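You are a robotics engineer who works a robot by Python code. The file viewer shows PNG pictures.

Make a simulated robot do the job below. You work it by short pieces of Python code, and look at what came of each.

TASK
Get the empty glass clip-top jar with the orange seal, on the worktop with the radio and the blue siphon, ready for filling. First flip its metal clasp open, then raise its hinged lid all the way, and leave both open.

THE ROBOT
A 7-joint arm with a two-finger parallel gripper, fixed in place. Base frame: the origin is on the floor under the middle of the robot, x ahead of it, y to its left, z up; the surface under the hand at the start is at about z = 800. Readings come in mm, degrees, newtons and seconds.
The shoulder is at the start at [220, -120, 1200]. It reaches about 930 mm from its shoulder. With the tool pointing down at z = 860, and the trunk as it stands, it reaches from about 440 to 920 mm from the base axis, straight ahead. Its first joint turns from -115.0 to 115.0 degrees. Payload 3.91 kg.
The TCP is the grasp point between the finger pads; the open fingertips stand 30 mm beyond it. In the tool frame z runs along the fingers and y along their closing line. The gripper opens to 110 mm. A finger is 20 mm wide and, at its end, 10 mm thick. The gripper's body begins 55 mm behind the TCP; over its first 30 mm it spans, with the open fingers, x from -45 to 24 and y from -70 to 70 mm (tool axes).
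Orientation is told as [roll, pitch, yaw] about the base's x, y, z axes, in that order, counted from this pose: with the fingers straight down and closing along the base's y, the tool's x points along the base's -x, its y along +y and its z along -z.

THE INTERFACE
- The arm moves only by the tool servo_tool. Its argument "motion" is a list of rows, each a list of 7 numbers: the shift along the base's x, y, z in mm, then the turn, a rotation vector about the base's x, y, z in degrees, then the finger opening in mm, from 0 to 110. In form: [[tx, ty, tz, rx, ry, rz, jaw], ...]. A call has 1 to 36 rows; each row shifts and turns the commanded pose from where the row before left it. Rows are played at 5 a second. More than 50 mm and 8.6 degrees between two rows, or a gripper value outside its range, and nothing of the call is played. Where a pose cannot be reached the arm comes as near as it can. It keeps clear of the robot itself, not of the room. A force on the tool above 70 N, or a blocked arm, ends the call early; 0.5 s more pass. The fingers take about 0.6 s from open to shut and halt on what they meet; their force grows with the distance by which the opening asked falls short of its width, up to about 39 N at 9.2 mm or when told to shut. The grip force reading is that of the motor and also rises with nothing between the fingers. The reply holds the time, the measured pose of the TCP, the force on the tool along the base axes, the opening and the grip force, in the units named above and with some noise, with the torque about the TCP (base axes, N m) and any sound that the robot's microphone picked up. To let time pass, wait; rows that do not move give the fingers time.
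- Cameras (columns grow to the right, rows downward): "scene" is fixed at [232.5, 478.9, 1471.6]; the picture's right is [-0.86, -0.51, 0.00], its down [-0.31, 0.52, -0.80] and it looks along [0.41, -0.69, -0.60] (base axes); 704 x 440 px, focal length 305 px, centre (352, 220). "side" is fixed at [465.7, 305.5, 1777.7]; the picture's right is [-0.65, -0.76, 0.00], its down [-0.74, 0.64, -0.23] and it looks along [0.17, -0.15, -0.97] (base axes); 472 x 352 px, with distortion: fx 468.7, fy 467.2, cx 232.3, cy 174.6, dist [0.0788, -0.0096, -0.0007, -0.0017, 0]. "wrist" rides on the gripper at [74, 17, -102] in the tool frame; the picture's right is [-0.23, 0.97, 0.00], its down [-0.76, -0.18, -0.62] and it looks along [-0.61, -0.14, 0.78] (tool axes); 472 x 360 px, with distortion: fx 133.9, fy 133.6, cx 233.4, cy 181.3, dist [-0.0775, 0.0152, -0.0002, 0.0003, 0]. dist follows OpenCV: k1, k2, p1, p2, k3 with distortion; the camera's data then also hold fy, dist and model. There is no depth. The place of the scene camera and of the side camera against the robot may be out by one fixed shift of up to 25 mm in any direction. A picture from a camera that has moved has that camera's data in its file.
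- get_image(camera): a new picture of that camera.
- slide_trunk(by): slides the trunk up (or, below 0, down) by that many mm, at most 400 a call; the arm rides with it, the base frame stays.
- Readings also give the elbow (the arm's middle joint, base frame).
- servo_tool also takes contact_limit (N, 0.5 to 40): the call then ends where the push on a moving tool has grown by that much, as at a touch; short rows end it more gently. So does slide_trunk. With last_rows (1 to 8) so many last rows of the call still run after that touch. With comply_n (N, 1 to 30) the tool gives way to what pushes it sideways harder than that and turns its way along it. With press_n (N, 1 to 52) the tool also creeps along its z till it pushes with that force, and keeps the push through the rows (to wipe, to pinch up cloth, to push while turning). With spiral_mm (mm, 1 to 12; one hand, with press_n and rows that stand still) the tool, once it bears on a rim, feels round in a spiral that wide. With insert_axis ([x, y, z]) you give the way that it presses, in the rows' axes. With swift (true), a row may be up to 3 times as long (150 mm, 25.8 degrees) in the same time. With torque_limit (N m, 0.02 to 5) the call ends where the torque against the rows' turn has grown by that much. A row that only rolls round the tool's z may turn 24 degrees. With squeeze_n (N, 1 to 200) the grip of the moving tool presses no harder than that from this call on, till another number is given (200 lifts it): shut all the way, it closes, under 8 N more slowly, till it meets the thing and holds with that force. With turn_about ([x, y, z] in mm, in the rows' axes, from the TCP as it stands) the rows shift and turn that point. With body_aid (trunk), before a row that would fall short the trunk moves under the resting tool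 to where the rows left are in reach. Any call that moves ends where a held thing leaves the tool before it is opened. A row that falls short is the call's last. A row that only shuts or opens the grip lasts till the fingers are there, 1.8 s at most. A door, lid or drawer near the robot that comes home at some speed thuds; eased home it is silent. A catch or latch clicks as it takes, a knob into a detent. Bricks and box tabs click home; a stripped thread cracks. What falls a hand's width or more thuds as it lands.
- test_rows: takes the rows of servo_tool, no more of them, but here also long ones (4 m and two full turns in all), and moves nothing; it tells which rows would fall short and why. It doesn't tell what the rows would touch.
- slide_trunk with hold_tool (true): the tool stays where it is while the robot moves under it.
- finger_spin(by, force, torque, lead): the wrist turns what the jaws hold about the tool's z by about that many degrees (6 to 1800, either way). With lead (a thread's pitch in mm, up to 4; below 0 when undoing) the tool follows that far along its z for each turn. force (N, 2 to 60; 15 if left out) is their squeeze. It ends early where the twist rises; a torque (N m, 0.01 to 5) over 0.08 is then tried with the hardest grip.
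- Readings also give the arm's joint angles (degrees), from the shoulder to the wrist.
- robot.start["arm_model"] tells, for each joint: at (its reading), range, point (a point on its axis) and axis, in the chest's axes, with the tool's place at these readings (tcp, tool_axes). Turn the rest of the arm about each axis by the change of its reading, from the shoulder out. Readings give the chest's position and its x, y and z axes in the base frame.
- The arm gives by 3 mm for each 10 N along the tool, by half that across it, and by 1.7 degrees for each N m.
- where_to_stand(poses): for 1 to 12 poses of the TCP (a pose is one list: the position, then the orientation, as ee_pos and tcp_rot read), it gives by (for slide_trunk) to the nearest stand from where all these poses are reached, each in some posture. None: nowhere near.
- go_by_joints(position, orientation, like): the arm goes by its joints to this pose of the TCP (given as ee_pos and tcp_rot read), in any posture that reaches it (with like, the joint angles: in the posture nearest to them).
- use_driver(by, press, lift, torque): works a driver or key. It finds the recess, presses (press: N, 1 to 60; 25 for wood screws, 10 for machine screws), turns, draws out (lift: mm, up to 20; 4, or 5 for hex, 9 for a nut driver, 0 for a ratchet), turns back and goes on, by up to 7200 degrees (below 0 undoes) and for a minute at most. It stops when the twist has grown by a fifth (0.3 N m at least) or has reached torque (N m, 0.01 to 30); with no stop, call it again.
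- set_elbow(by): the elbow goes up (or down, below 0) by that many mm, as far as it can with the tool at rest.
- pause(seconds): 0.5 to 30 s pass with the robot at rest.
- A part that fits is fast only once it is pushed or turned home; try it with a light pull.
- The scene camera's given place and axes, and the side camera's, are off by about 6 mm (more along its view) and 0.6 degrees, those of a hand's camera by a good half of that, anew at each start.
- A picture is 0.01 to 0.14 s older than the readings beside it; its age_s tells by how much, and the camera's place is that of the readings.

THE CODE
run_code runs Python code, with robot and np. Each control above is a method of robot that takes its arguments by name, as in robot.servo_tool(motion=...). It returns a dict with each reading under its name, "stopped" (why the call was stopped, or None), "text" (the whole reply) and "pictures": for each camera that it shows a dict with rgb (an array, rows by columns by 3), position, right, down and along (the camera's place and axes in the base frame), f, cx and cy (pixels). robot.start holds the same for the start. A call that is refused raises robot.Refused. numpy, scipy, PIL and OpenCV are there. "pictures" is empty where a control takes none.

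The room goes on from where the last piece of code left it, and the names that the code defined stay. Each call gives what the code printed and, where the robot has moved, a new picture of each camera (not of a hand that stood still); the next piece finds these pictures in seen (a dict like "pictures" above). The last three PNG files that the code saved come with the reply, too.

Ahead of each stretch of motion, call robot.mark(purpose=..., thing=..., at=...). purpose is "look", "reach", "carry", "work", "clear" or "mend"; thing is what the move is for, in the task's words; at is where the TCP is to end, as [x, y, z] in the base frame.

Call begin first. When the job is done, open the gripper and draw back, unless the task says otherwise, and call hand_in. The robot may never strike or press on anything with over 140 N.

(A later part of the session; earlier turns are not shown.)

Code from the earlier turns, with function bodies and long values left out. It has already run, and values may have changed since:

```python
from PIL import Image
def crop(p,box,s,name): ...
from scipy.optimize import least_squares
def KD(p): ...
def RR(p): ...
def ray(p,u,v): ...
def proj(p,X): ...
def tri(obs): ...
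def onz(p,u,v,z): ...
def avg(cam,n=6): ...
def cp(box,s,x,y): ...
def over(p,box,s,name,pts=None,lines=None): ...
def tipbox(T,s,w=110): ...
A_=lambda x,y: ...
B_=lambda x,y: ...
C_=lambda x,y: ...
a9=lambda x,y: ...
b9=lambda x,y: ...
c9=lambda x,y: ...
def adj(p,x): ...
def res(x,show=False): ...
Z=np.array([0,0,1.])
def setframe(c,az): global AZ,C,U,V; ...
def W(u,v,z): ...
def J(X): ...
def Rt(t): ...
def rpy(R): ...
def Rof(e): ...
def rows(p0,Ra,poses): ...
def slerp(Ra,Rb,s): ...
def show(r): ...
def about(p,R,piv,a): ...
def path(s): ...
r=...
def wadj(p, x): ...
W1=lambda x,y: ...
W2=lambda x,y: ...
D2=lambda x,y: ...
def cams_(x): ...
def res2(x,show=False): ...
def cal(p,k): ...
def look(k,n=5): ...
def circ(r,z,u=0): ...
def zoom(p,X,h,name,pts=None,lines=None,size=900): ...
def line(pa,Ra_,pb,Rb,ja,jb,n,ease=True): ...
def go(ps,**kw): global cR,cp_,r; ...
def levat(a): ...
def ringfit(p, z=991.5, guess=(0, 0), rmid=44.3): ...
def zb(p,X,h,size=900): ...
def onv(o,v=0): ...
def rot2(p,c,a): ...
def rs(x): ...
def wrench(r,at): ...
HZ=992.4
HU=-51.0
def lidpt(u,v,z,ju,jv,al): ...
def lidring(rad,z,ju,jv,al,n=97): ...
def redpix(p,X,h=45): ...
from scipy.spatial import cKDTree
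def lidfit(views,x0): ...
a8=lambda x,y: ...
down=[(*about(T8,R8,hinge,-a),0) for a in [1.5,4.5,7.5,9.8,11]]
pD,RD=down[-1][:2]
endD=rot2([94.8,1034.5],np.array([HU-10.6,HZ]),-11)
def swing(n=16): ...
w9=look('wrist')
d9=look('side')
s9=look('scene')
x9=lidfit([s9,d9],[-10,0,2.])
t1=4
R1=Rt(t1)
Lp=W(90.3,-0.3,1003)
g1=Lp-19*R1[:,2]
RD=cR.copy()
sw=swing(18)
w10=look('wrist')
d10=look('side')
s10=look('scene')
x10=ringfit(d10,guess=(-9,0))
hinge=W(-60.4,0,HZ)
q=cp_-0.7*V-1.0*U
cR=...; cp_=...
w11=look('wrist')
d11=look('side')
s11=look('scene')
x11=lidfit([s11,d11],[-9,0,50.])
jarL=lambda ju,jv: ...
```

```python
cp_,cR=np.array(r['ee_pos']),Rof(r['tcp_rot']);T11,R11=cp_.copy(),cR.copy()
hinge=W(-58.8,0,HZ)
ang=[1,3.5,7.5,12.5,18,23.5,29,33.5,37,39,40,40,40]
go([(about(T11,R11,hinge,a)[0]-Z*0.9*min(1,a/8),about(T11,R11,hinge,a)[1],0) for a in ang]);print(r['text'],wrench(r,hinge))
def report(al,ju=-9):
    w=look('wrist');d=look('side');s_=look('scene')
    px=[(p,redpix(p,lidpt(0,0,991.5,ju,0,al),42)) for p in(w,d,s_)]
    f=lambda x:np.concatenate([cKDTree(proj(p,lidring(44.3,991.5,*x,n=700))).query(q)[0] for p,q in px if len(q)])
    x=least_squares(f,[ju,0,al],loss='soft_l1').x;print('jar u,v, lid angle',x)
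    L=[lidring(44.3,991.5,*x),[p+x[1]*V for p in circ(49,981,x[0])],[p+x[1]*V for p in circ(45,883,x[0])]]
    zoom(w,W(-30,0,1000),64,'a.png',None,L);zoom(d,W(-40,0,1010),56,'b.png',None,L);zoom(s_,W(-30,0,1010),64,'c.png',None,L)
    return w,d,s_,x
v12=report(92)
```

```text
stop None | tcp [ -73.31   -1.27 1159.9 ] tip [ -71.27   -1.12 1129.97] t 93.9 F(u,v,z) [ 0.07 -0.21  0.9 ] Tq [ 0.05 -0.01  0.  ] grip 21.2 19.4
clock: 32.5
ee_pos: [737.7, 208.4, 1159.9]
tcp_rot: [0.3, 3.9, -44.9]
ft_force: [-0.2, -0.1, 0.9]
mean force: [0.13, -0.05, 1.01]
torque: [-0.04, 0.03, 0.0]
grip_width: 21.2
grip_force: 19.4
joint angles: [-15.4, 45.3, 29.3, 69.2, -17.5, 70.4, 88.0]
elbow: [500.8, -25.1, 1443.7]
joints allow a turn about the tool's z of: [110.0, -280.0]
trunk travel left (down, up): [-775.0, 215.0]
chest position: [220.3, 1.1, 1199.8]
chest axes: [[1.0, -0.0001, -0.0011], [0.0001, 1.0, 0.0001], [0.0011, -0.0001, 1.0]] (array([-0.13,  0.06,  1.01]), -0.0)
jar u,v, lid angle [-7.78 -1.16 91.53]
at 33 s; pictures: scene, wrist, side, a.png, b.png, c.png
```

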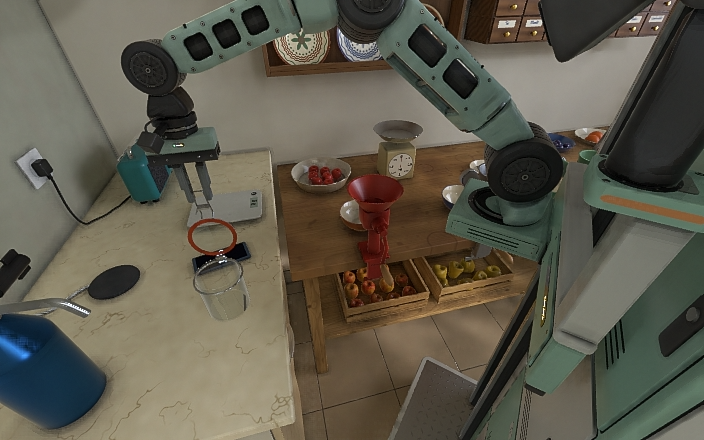

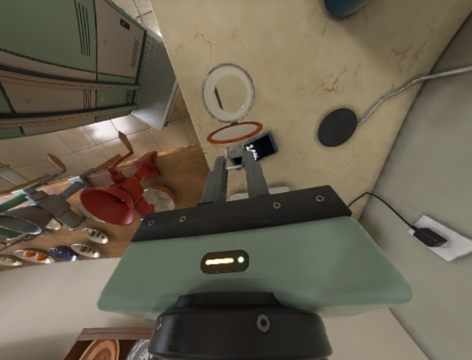

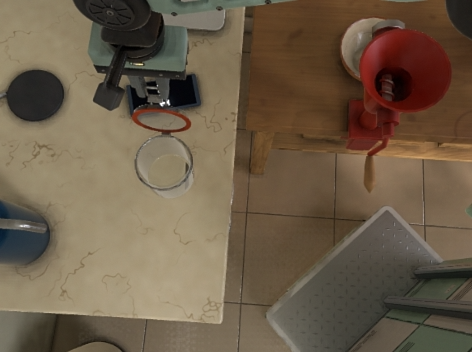

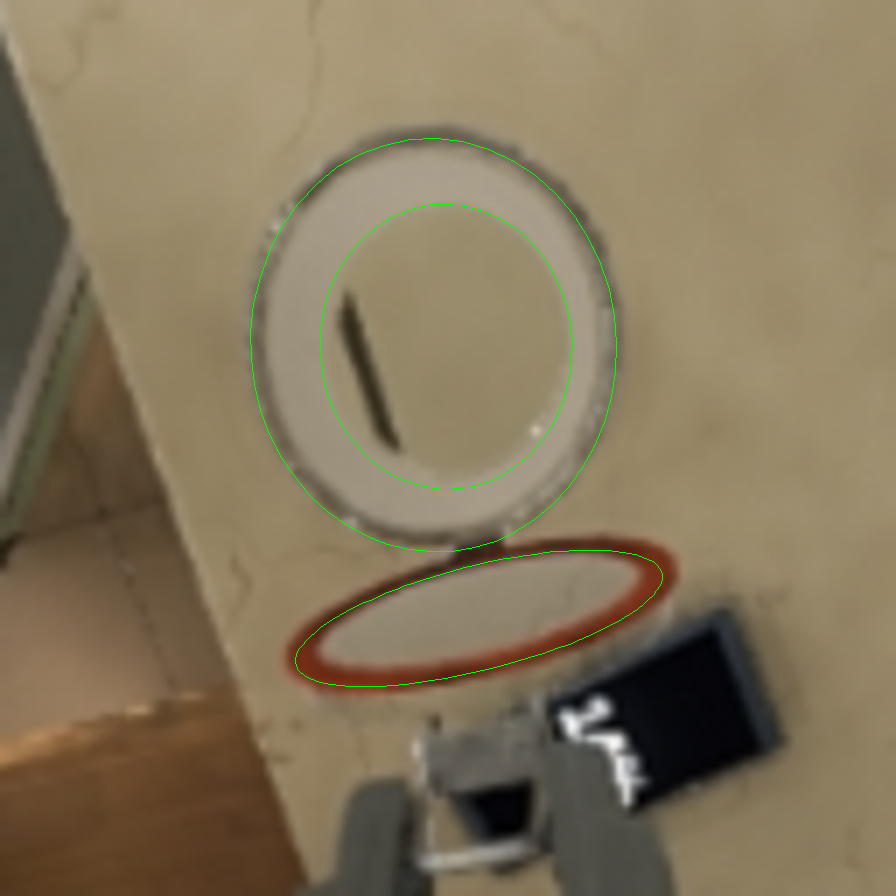

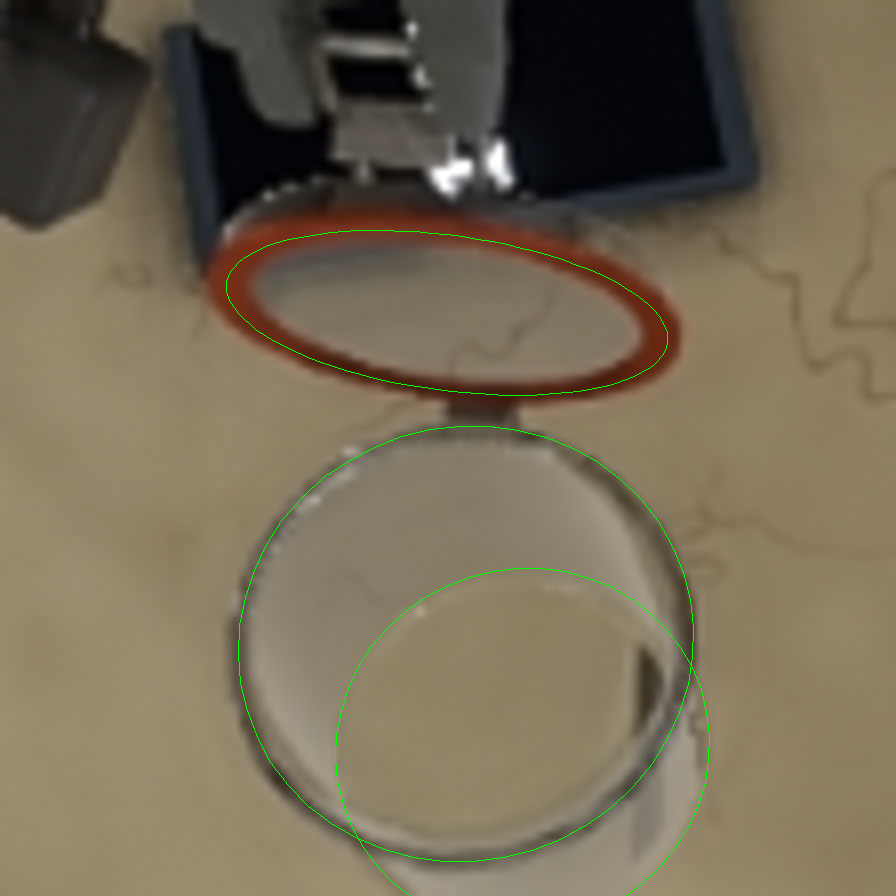

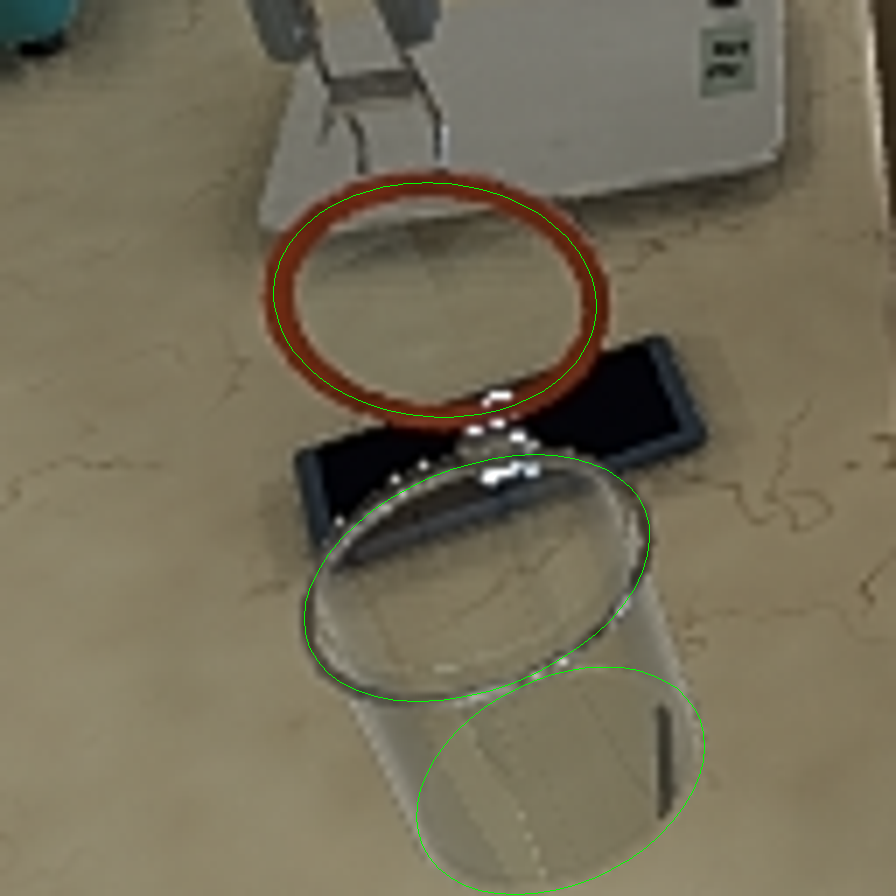

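```python
T12,R12=cp_.copy(),cR.copy()
hinge=W(-58.6,0,HZ)
ang=[0.8,2.2]+list(np.arange(4,28.1,2))+[29.2,30,30,30]
ps=[(about(T12,R12,hinge,a)[0]+(V*0.6-Z*0.3)*min(1,a/6),about(T12,R12,hinge,a)[1],0) for a in ang]
tst=robot.test_rows(motion=rows(cp_,cR,ps))['text'];print(tst)
if 'every row' in tst:
    go(ps,torque_limit=0.1);print(r['text'],wrench(r,hinge))
    zt=Rof(r['tcp_rot'])[:,2];tt=np.degrees(np.arctan2(-zt[2],-zt@U))
    v13=report(tt-2.5,-8)
```

```text
every row is in reach
stop stopped in row 12: the torque grew by the amount asked; the commanded pose is now the measured one | tcp [-123.38   -0.28 1148.6 ] tip [-112.63   -0.06 1120.59] t 111.0 F(u,v,z) [-0.57  0.71  2.2 ] Tq [0.04 0.04 0.02] grip 21.2 19.0
clock: 35.2
ee_pos: [773.8, 173.7, 1148.6]
tcp_rot: [0.5, 21.0, -44.8]
ft_force: [0.9, 0.1, 2.2]
torque: [0.0, 0.05, 0.02]
grip_width: 21.2
grip_force: 19.0
joint angles: [-6.1, 54.0, 34.8, 58.6, -7.3, 78.5, 76.3]
elbow: [544.3, -65.6, 1399.9]
joints allow a turn about the tool's z of: [110.0, -270.0]
trunk travel left (down, up): [-775.0, 215.0]
chest position: [220.3, 1.1, 1199.8]
chest axes: [[1.0, -0.0001, -0.0011], [0.0001, 1.0, 0.0002], [0.0011, -0.0002, 1.0]]
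stopped in row 12: the torque grew by the amount asked; the commanded pose is now the measured one (array([-0.57,  0.71,  2.2 ]), -0.019)
jar u,v, lid angle [-14.82  -0.11 105.2 ]
at 35 s; pictures: scene, wrist, side, a.png, b.png, c.png
```

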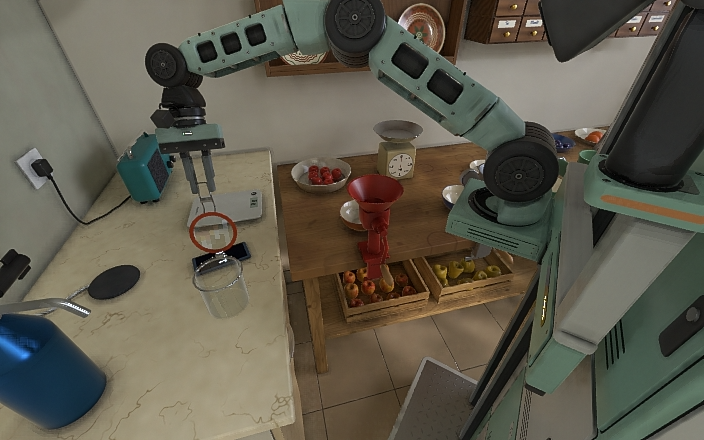

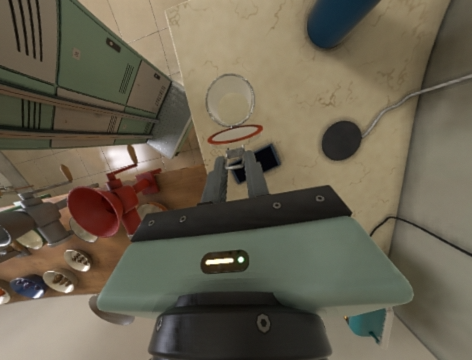

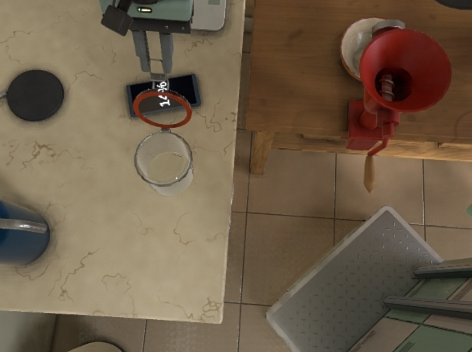

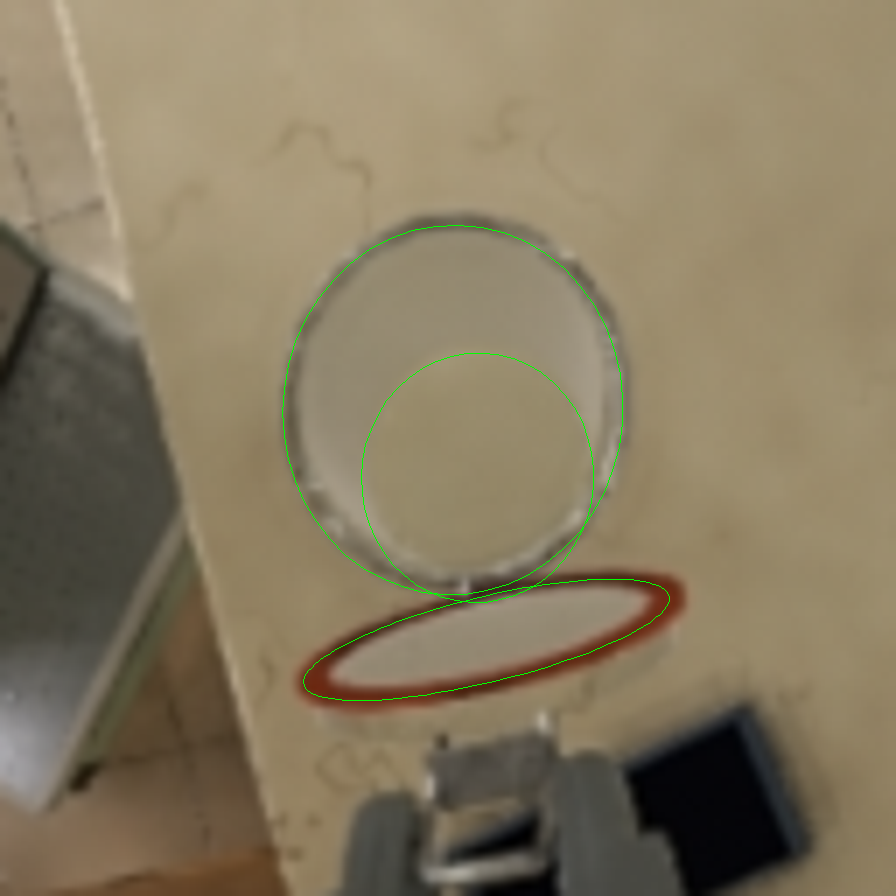

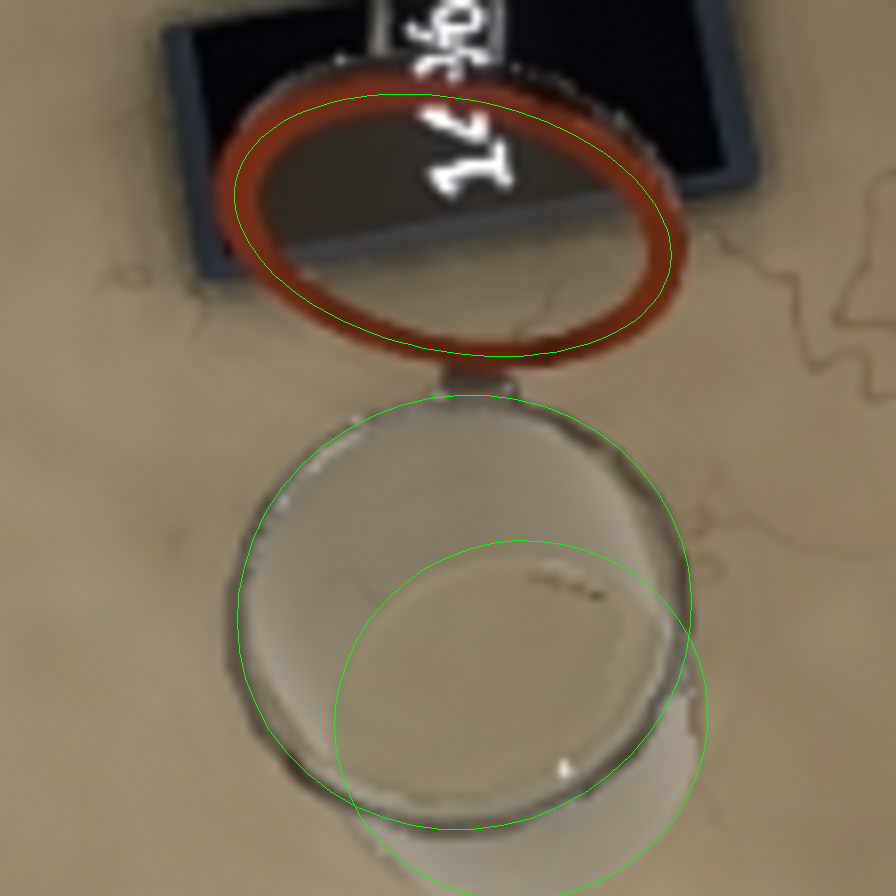

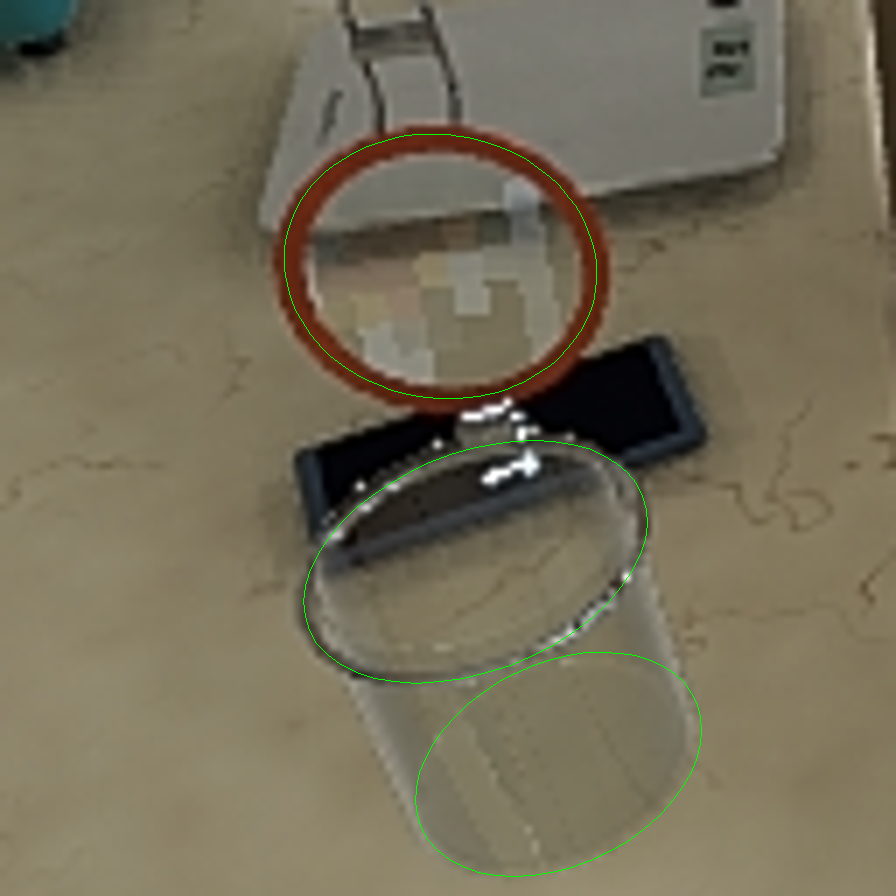

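```python
r13=r
def pair(pa,pb,box,s,name):
    ims=[Image.fromarray(np.clip(p['rgb'],0,255).astype(np.uint8)).crop(box) for p in(pa,pb)]
    ims=[i.resize((i.width*s,i.height*s),Image.BICUBIC) for i in ims]
    o=Image.new('RGB',(ims[0].width*2,ims[0].height));o.paste(ims[0],(0,0));o.paste(ims[1],(ims[0].width,0));o.save(name)
pair(v12[0],v13[0],(200,110,275,185),9,'a.png')
pair(v12[1],v13[1],(120,50,205,205),7,'b.png')
pair(v12[2],v13[2],(175,175,260,330),7,'c.png')
```

```text
at 35 s; pictures: a.png, b.png, c.png
```

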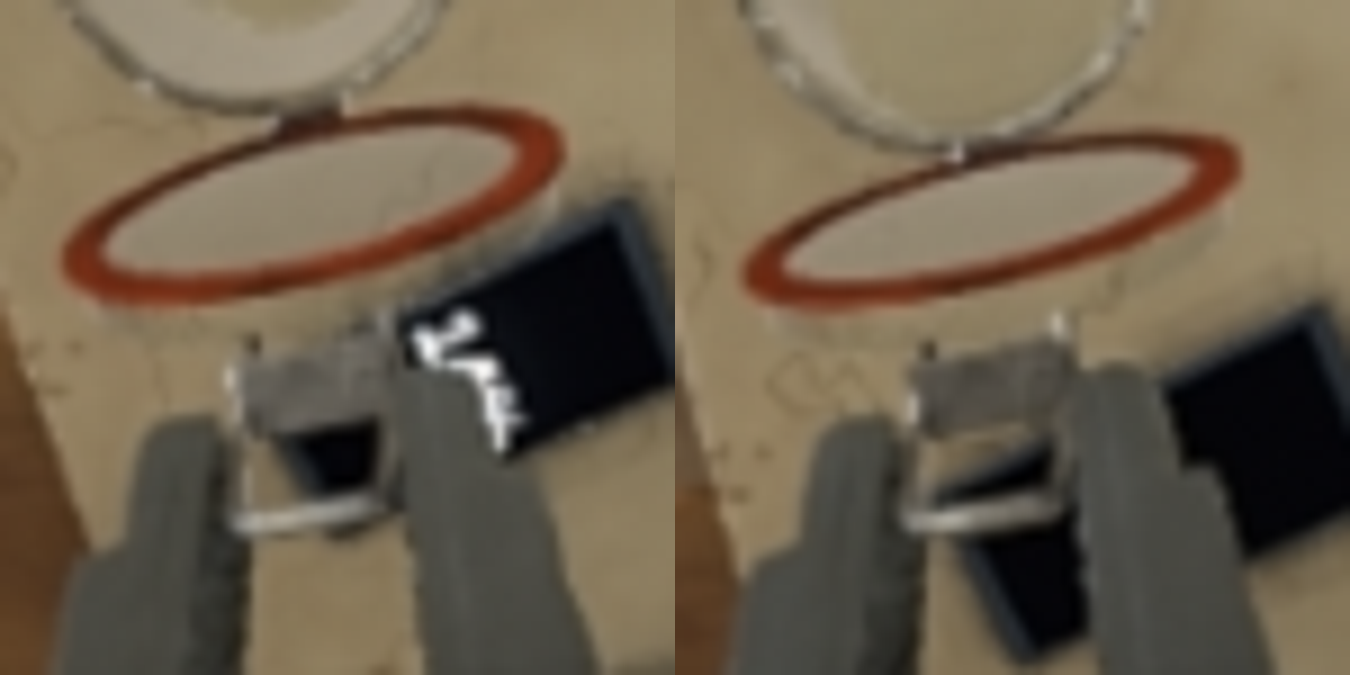

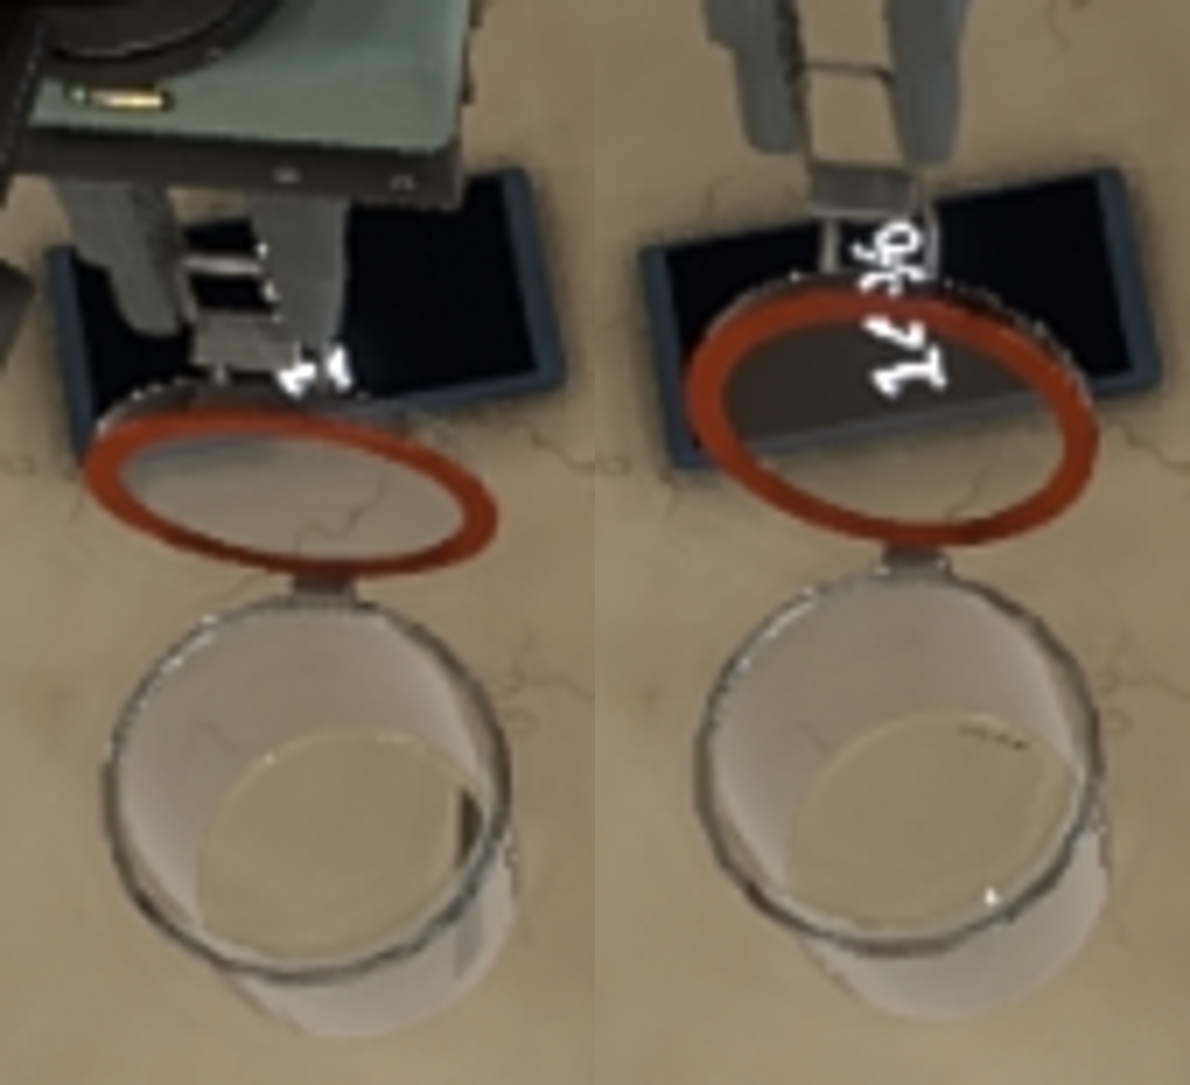

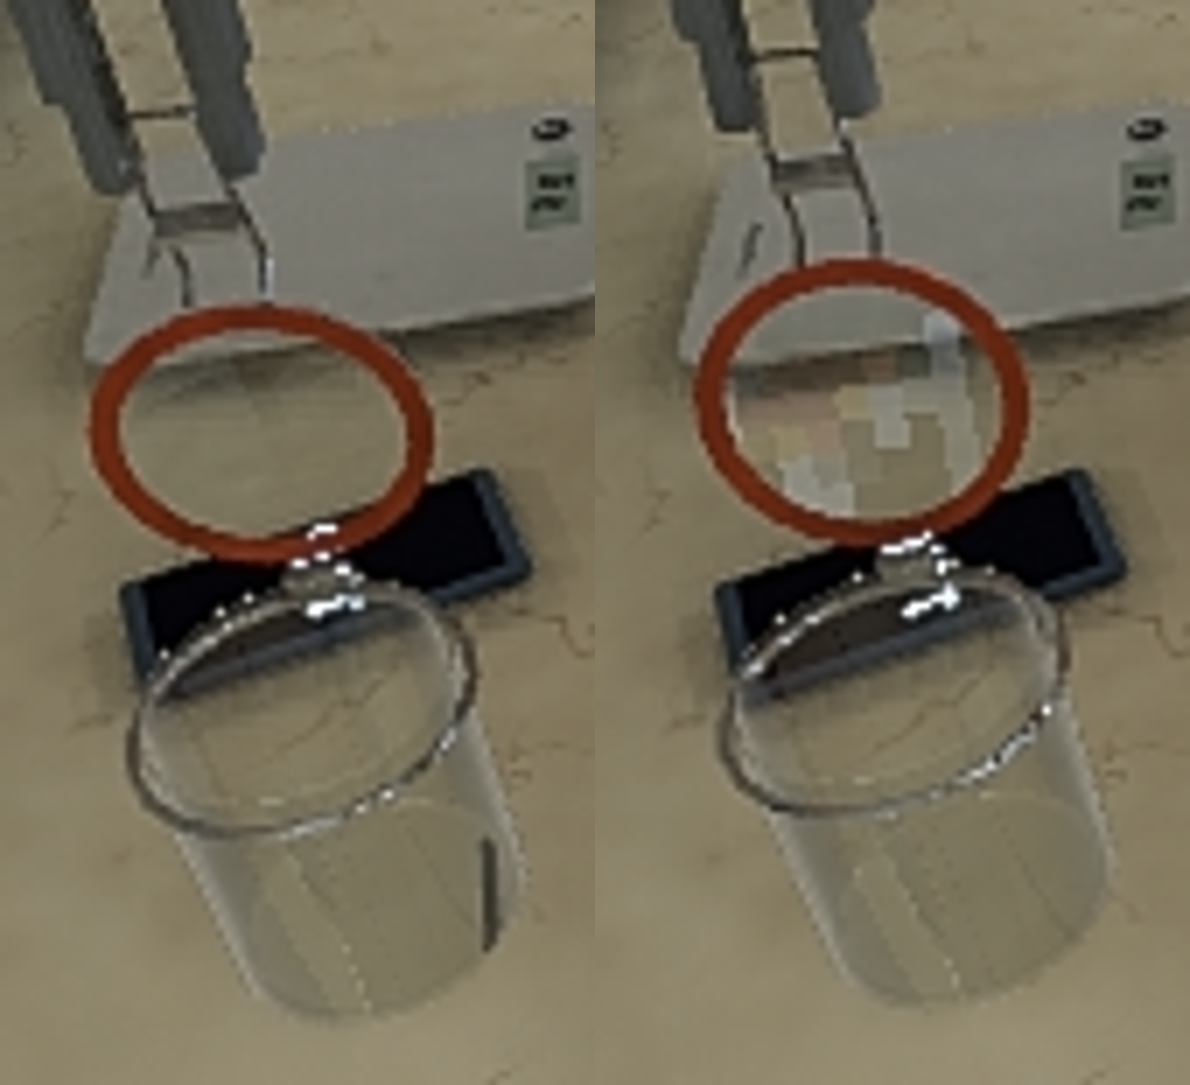

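```python
g=robot.get_image(camera='wrist');print(g['text'],[k for k in g])
```

```text
taken ['stopped', 'text', 'taken', 'pictures']
at 35 s; pictures: none, as the robot has not moved
```

```python
T13,R13=cp_.copy(),cR.copy()
hinge=W(-65.5,0,HZ)
ps=[(about(T13,R13,hinge,a)[0]+Z*0.5*min(1,a/2),about(T13,R13,hinge,a)[1],0) for a in [0.6,1.5,2.4,3,3,3,3,3]]
robot.mark(purpose='work',thing='hinged lid of the clip-top jar',at=[float(x) for x in ps[-1][0]])
go(ps);print(r['text'],wrench(r,hinge))
v14=report(108,-15)
pair(v13[0],v14[0],(195,65,275,185),8,'a.png')
pair(v13[1],v14[1],(120,50,205,205),7,'b.png')
pair(v13[2],v14[2],(175,175,260,330),7,'c.png')
```

```text
stop None | tcp [-132.78   -0.36 1146.2 ] tip [-120.63   -0.24 1118.77] t 113.9 F(u,v,z) [-1.7  -0.57  2.9 ] Tq [ 0.05 -0.18 -0.01] grip 21.2 19.2
clock: 36.8
ee_pos: [780.4, 167.0, 1146.2]
tcp_rot: [0.3, 23.9, -44.8]
ft_force: [0.8, -1.6, 2.9]
mean force: [0.54, -1.03, 2.47]
torque: [-0.16, -0.09, -0.01]
grip_width: 21.2
grip_force: 19.2
joint angles: [-5.1, 56.1, 35.4, 55.8, -5.9, 80.7, 74.6]
elbow: [552.2, -66.4, 1388.5]
joints allow a turn about the tool's z of: [110.0, -270.0]
trunk travel left (down, up): [-775.0, 215.0]
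chest position: [220.4, 0.9, 1199.8]
chest axes: [[1.0, 0.0, -0.0012], [0.0, 1.0, 0.0003], [0.0012, -0.0003, 1.0]] (array([-1.11, -0.35,  2.47]), -0.172)
jar u,v, lid angle [-18.9    0.32 107.44]
at 37 s; pictures: scene, wrist, side, a.png, b.png, c.png
```

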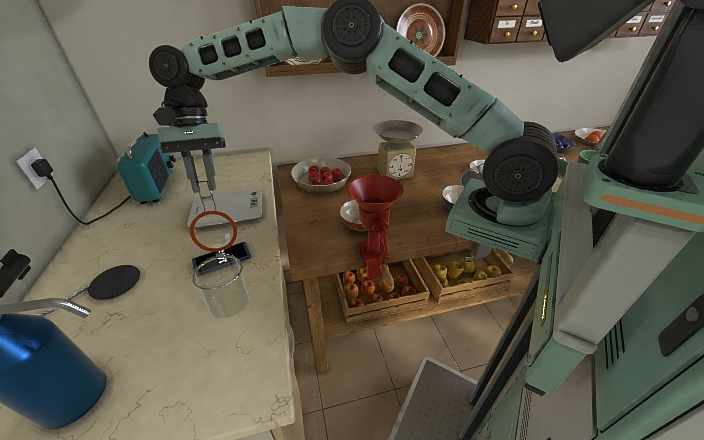

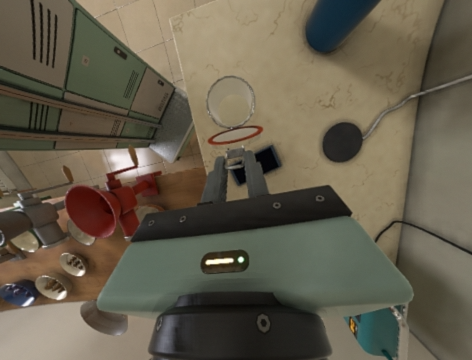

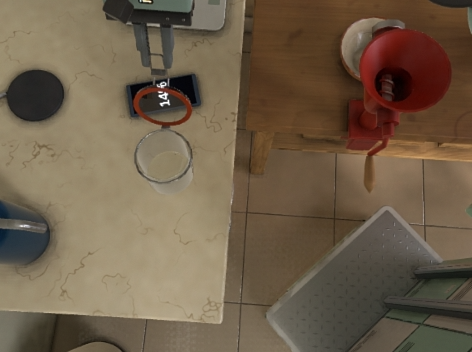

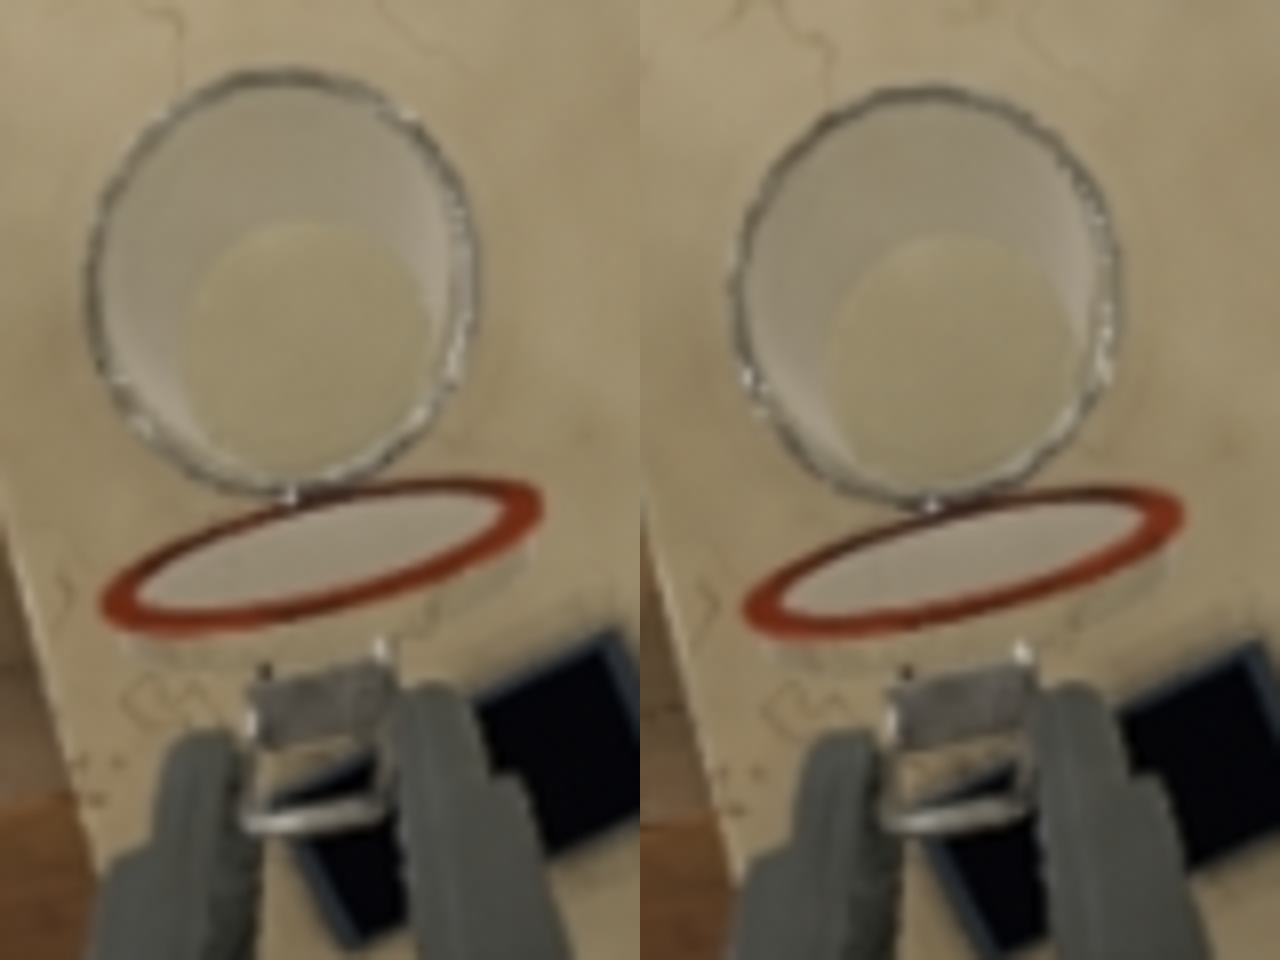

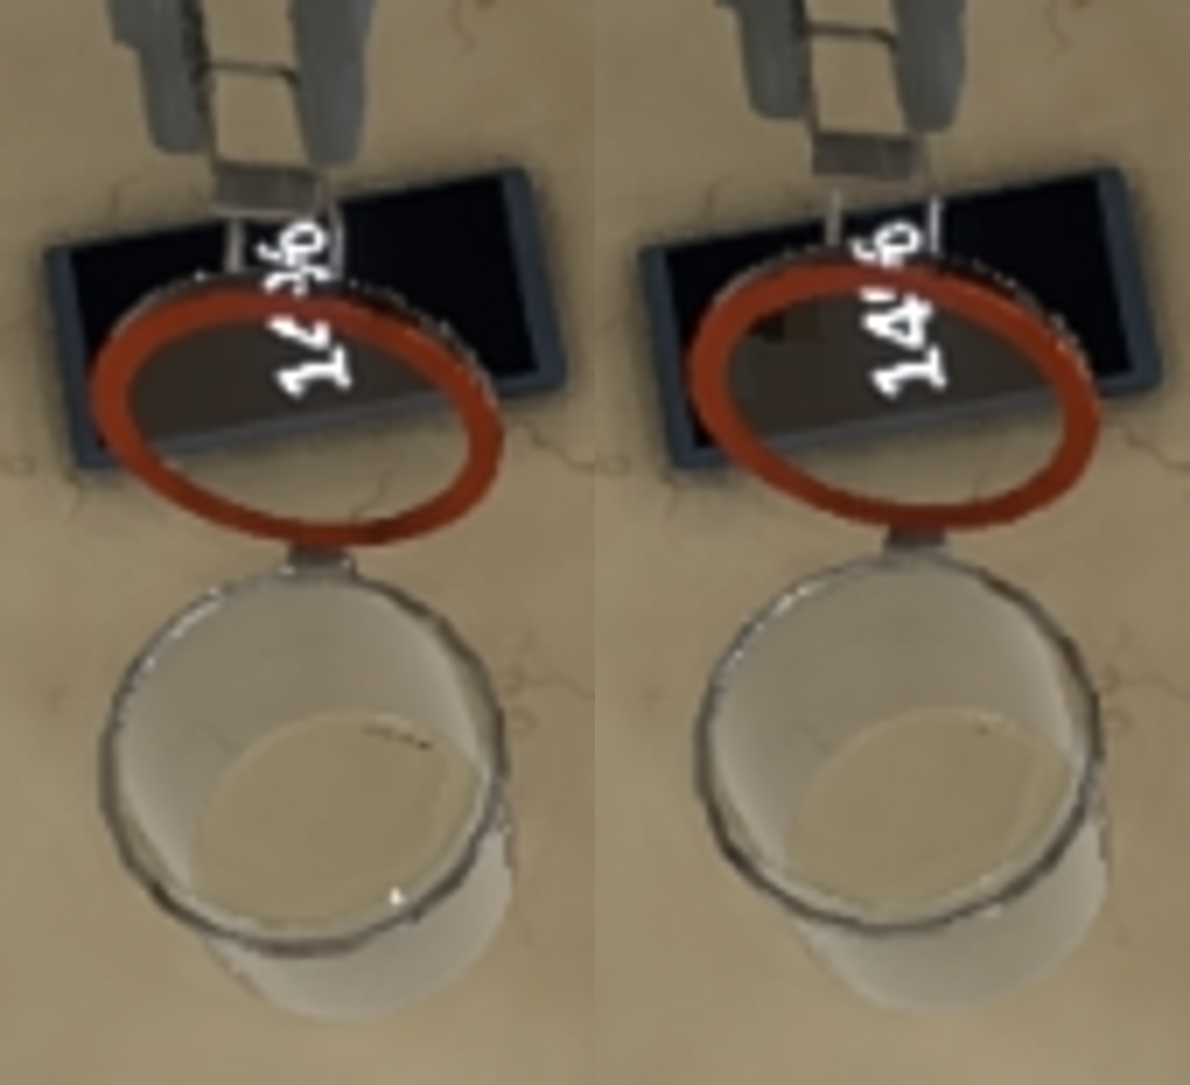

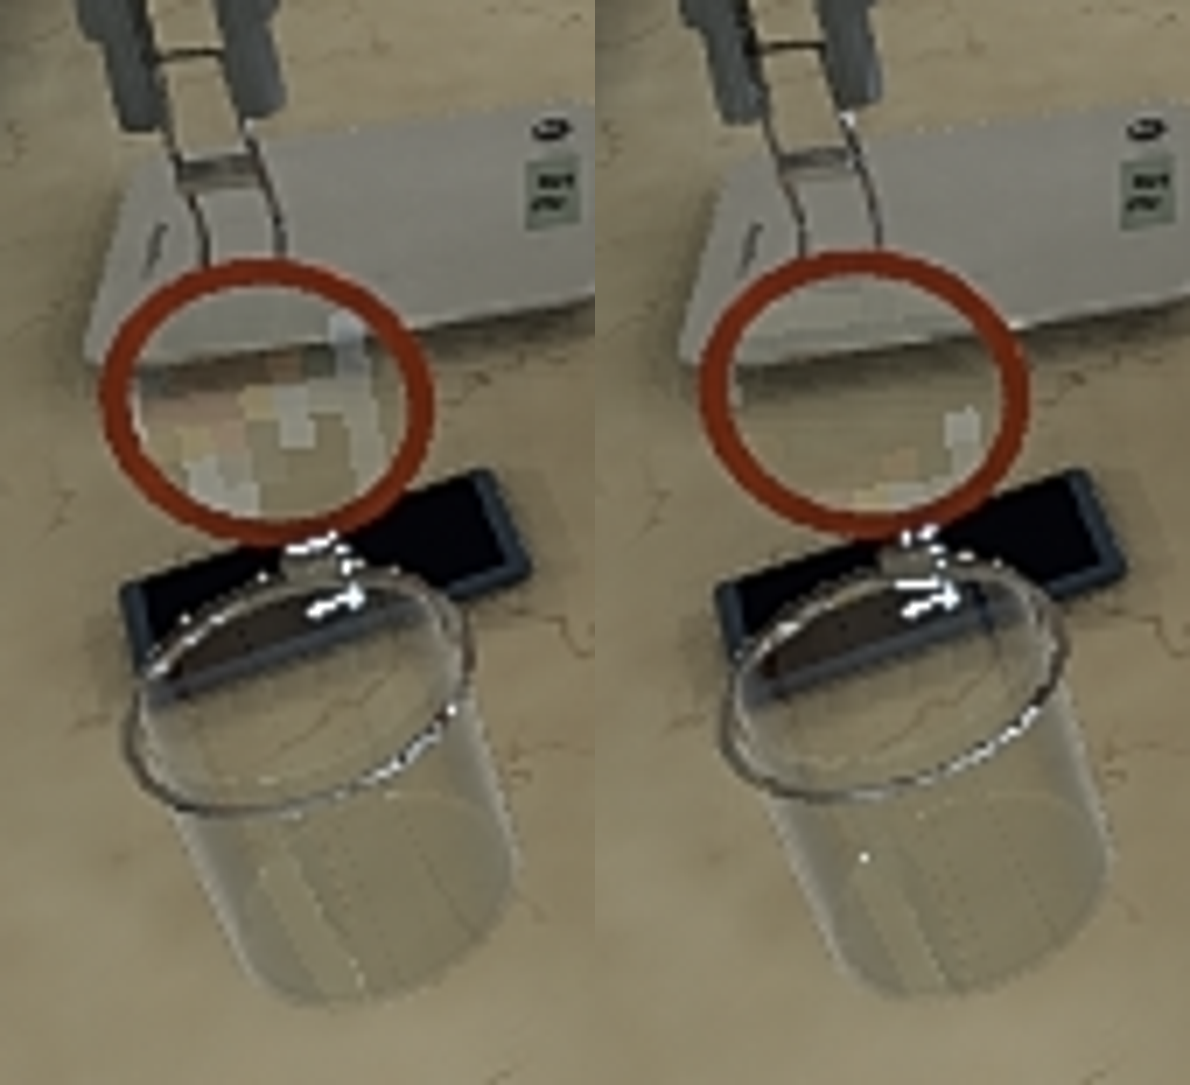

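```python
T14,R14=cp_.copy(),cR.copy()
foot=W(-57,0,880.5)
ps=[(*about(T14,R14,foot,-a),0) for a in [0.4,1.0,1.6,2.1,2.4,2.4,2.4,2.4]]
robot.mark(purpose='work',thing='hinged lid of the clip-top jar',at=[float(x) for x in ps[-1][0]])
go(ps);print(r['text'],wrench(r,W(-65,0,HZ)))
v15=report(105,-14)
```

```text
stop None | tcp [-120.27    0.28 1150.7 ] tip [-109.32    0.42 1122.77] t 111.4 F(u,v,z) [-1.41  0.28  5.1 ] Tq [-0.   -0.07  0.01] grip 21.2 19.1
clock: 38.5
ee_pos: [772.0, 176.3, 1150.7]
tcp_rot: [0.3, 21.4, -44.9]
ft_force: [1.2, -0.8, 5.1]
mean force: [1.01, -0.69, 4.2]
torque: [-0.05, -0.05, 0.01]
grip_width: 21.2
grip_force: 19.1
joint angles: [-6.3, 53.9, 34.6, 58.7, -6.8, 78.6, 76.5]
elbow: [543.6, -63.7, 1401.2]
joints allow a turn about the tool's z of: [110.0, -270.0]
trunk travel left (down, up): [-775.0, 215.0]
chest position: [220.4, 1.0, 1199.8]
chest axes: [[1.0, 0.0, -0.0011], [0.0, 1.0, 0.0003], [0.0011, -0.0003, 1.0]] (array([-1.2 ,  0.23,  4.2 ]), -0.113)
jar u,v, lid angle [-13.96   0.05 104.17]
at 39 s; pictures: scene, wrist, side, a.png, b.png, c.png
```

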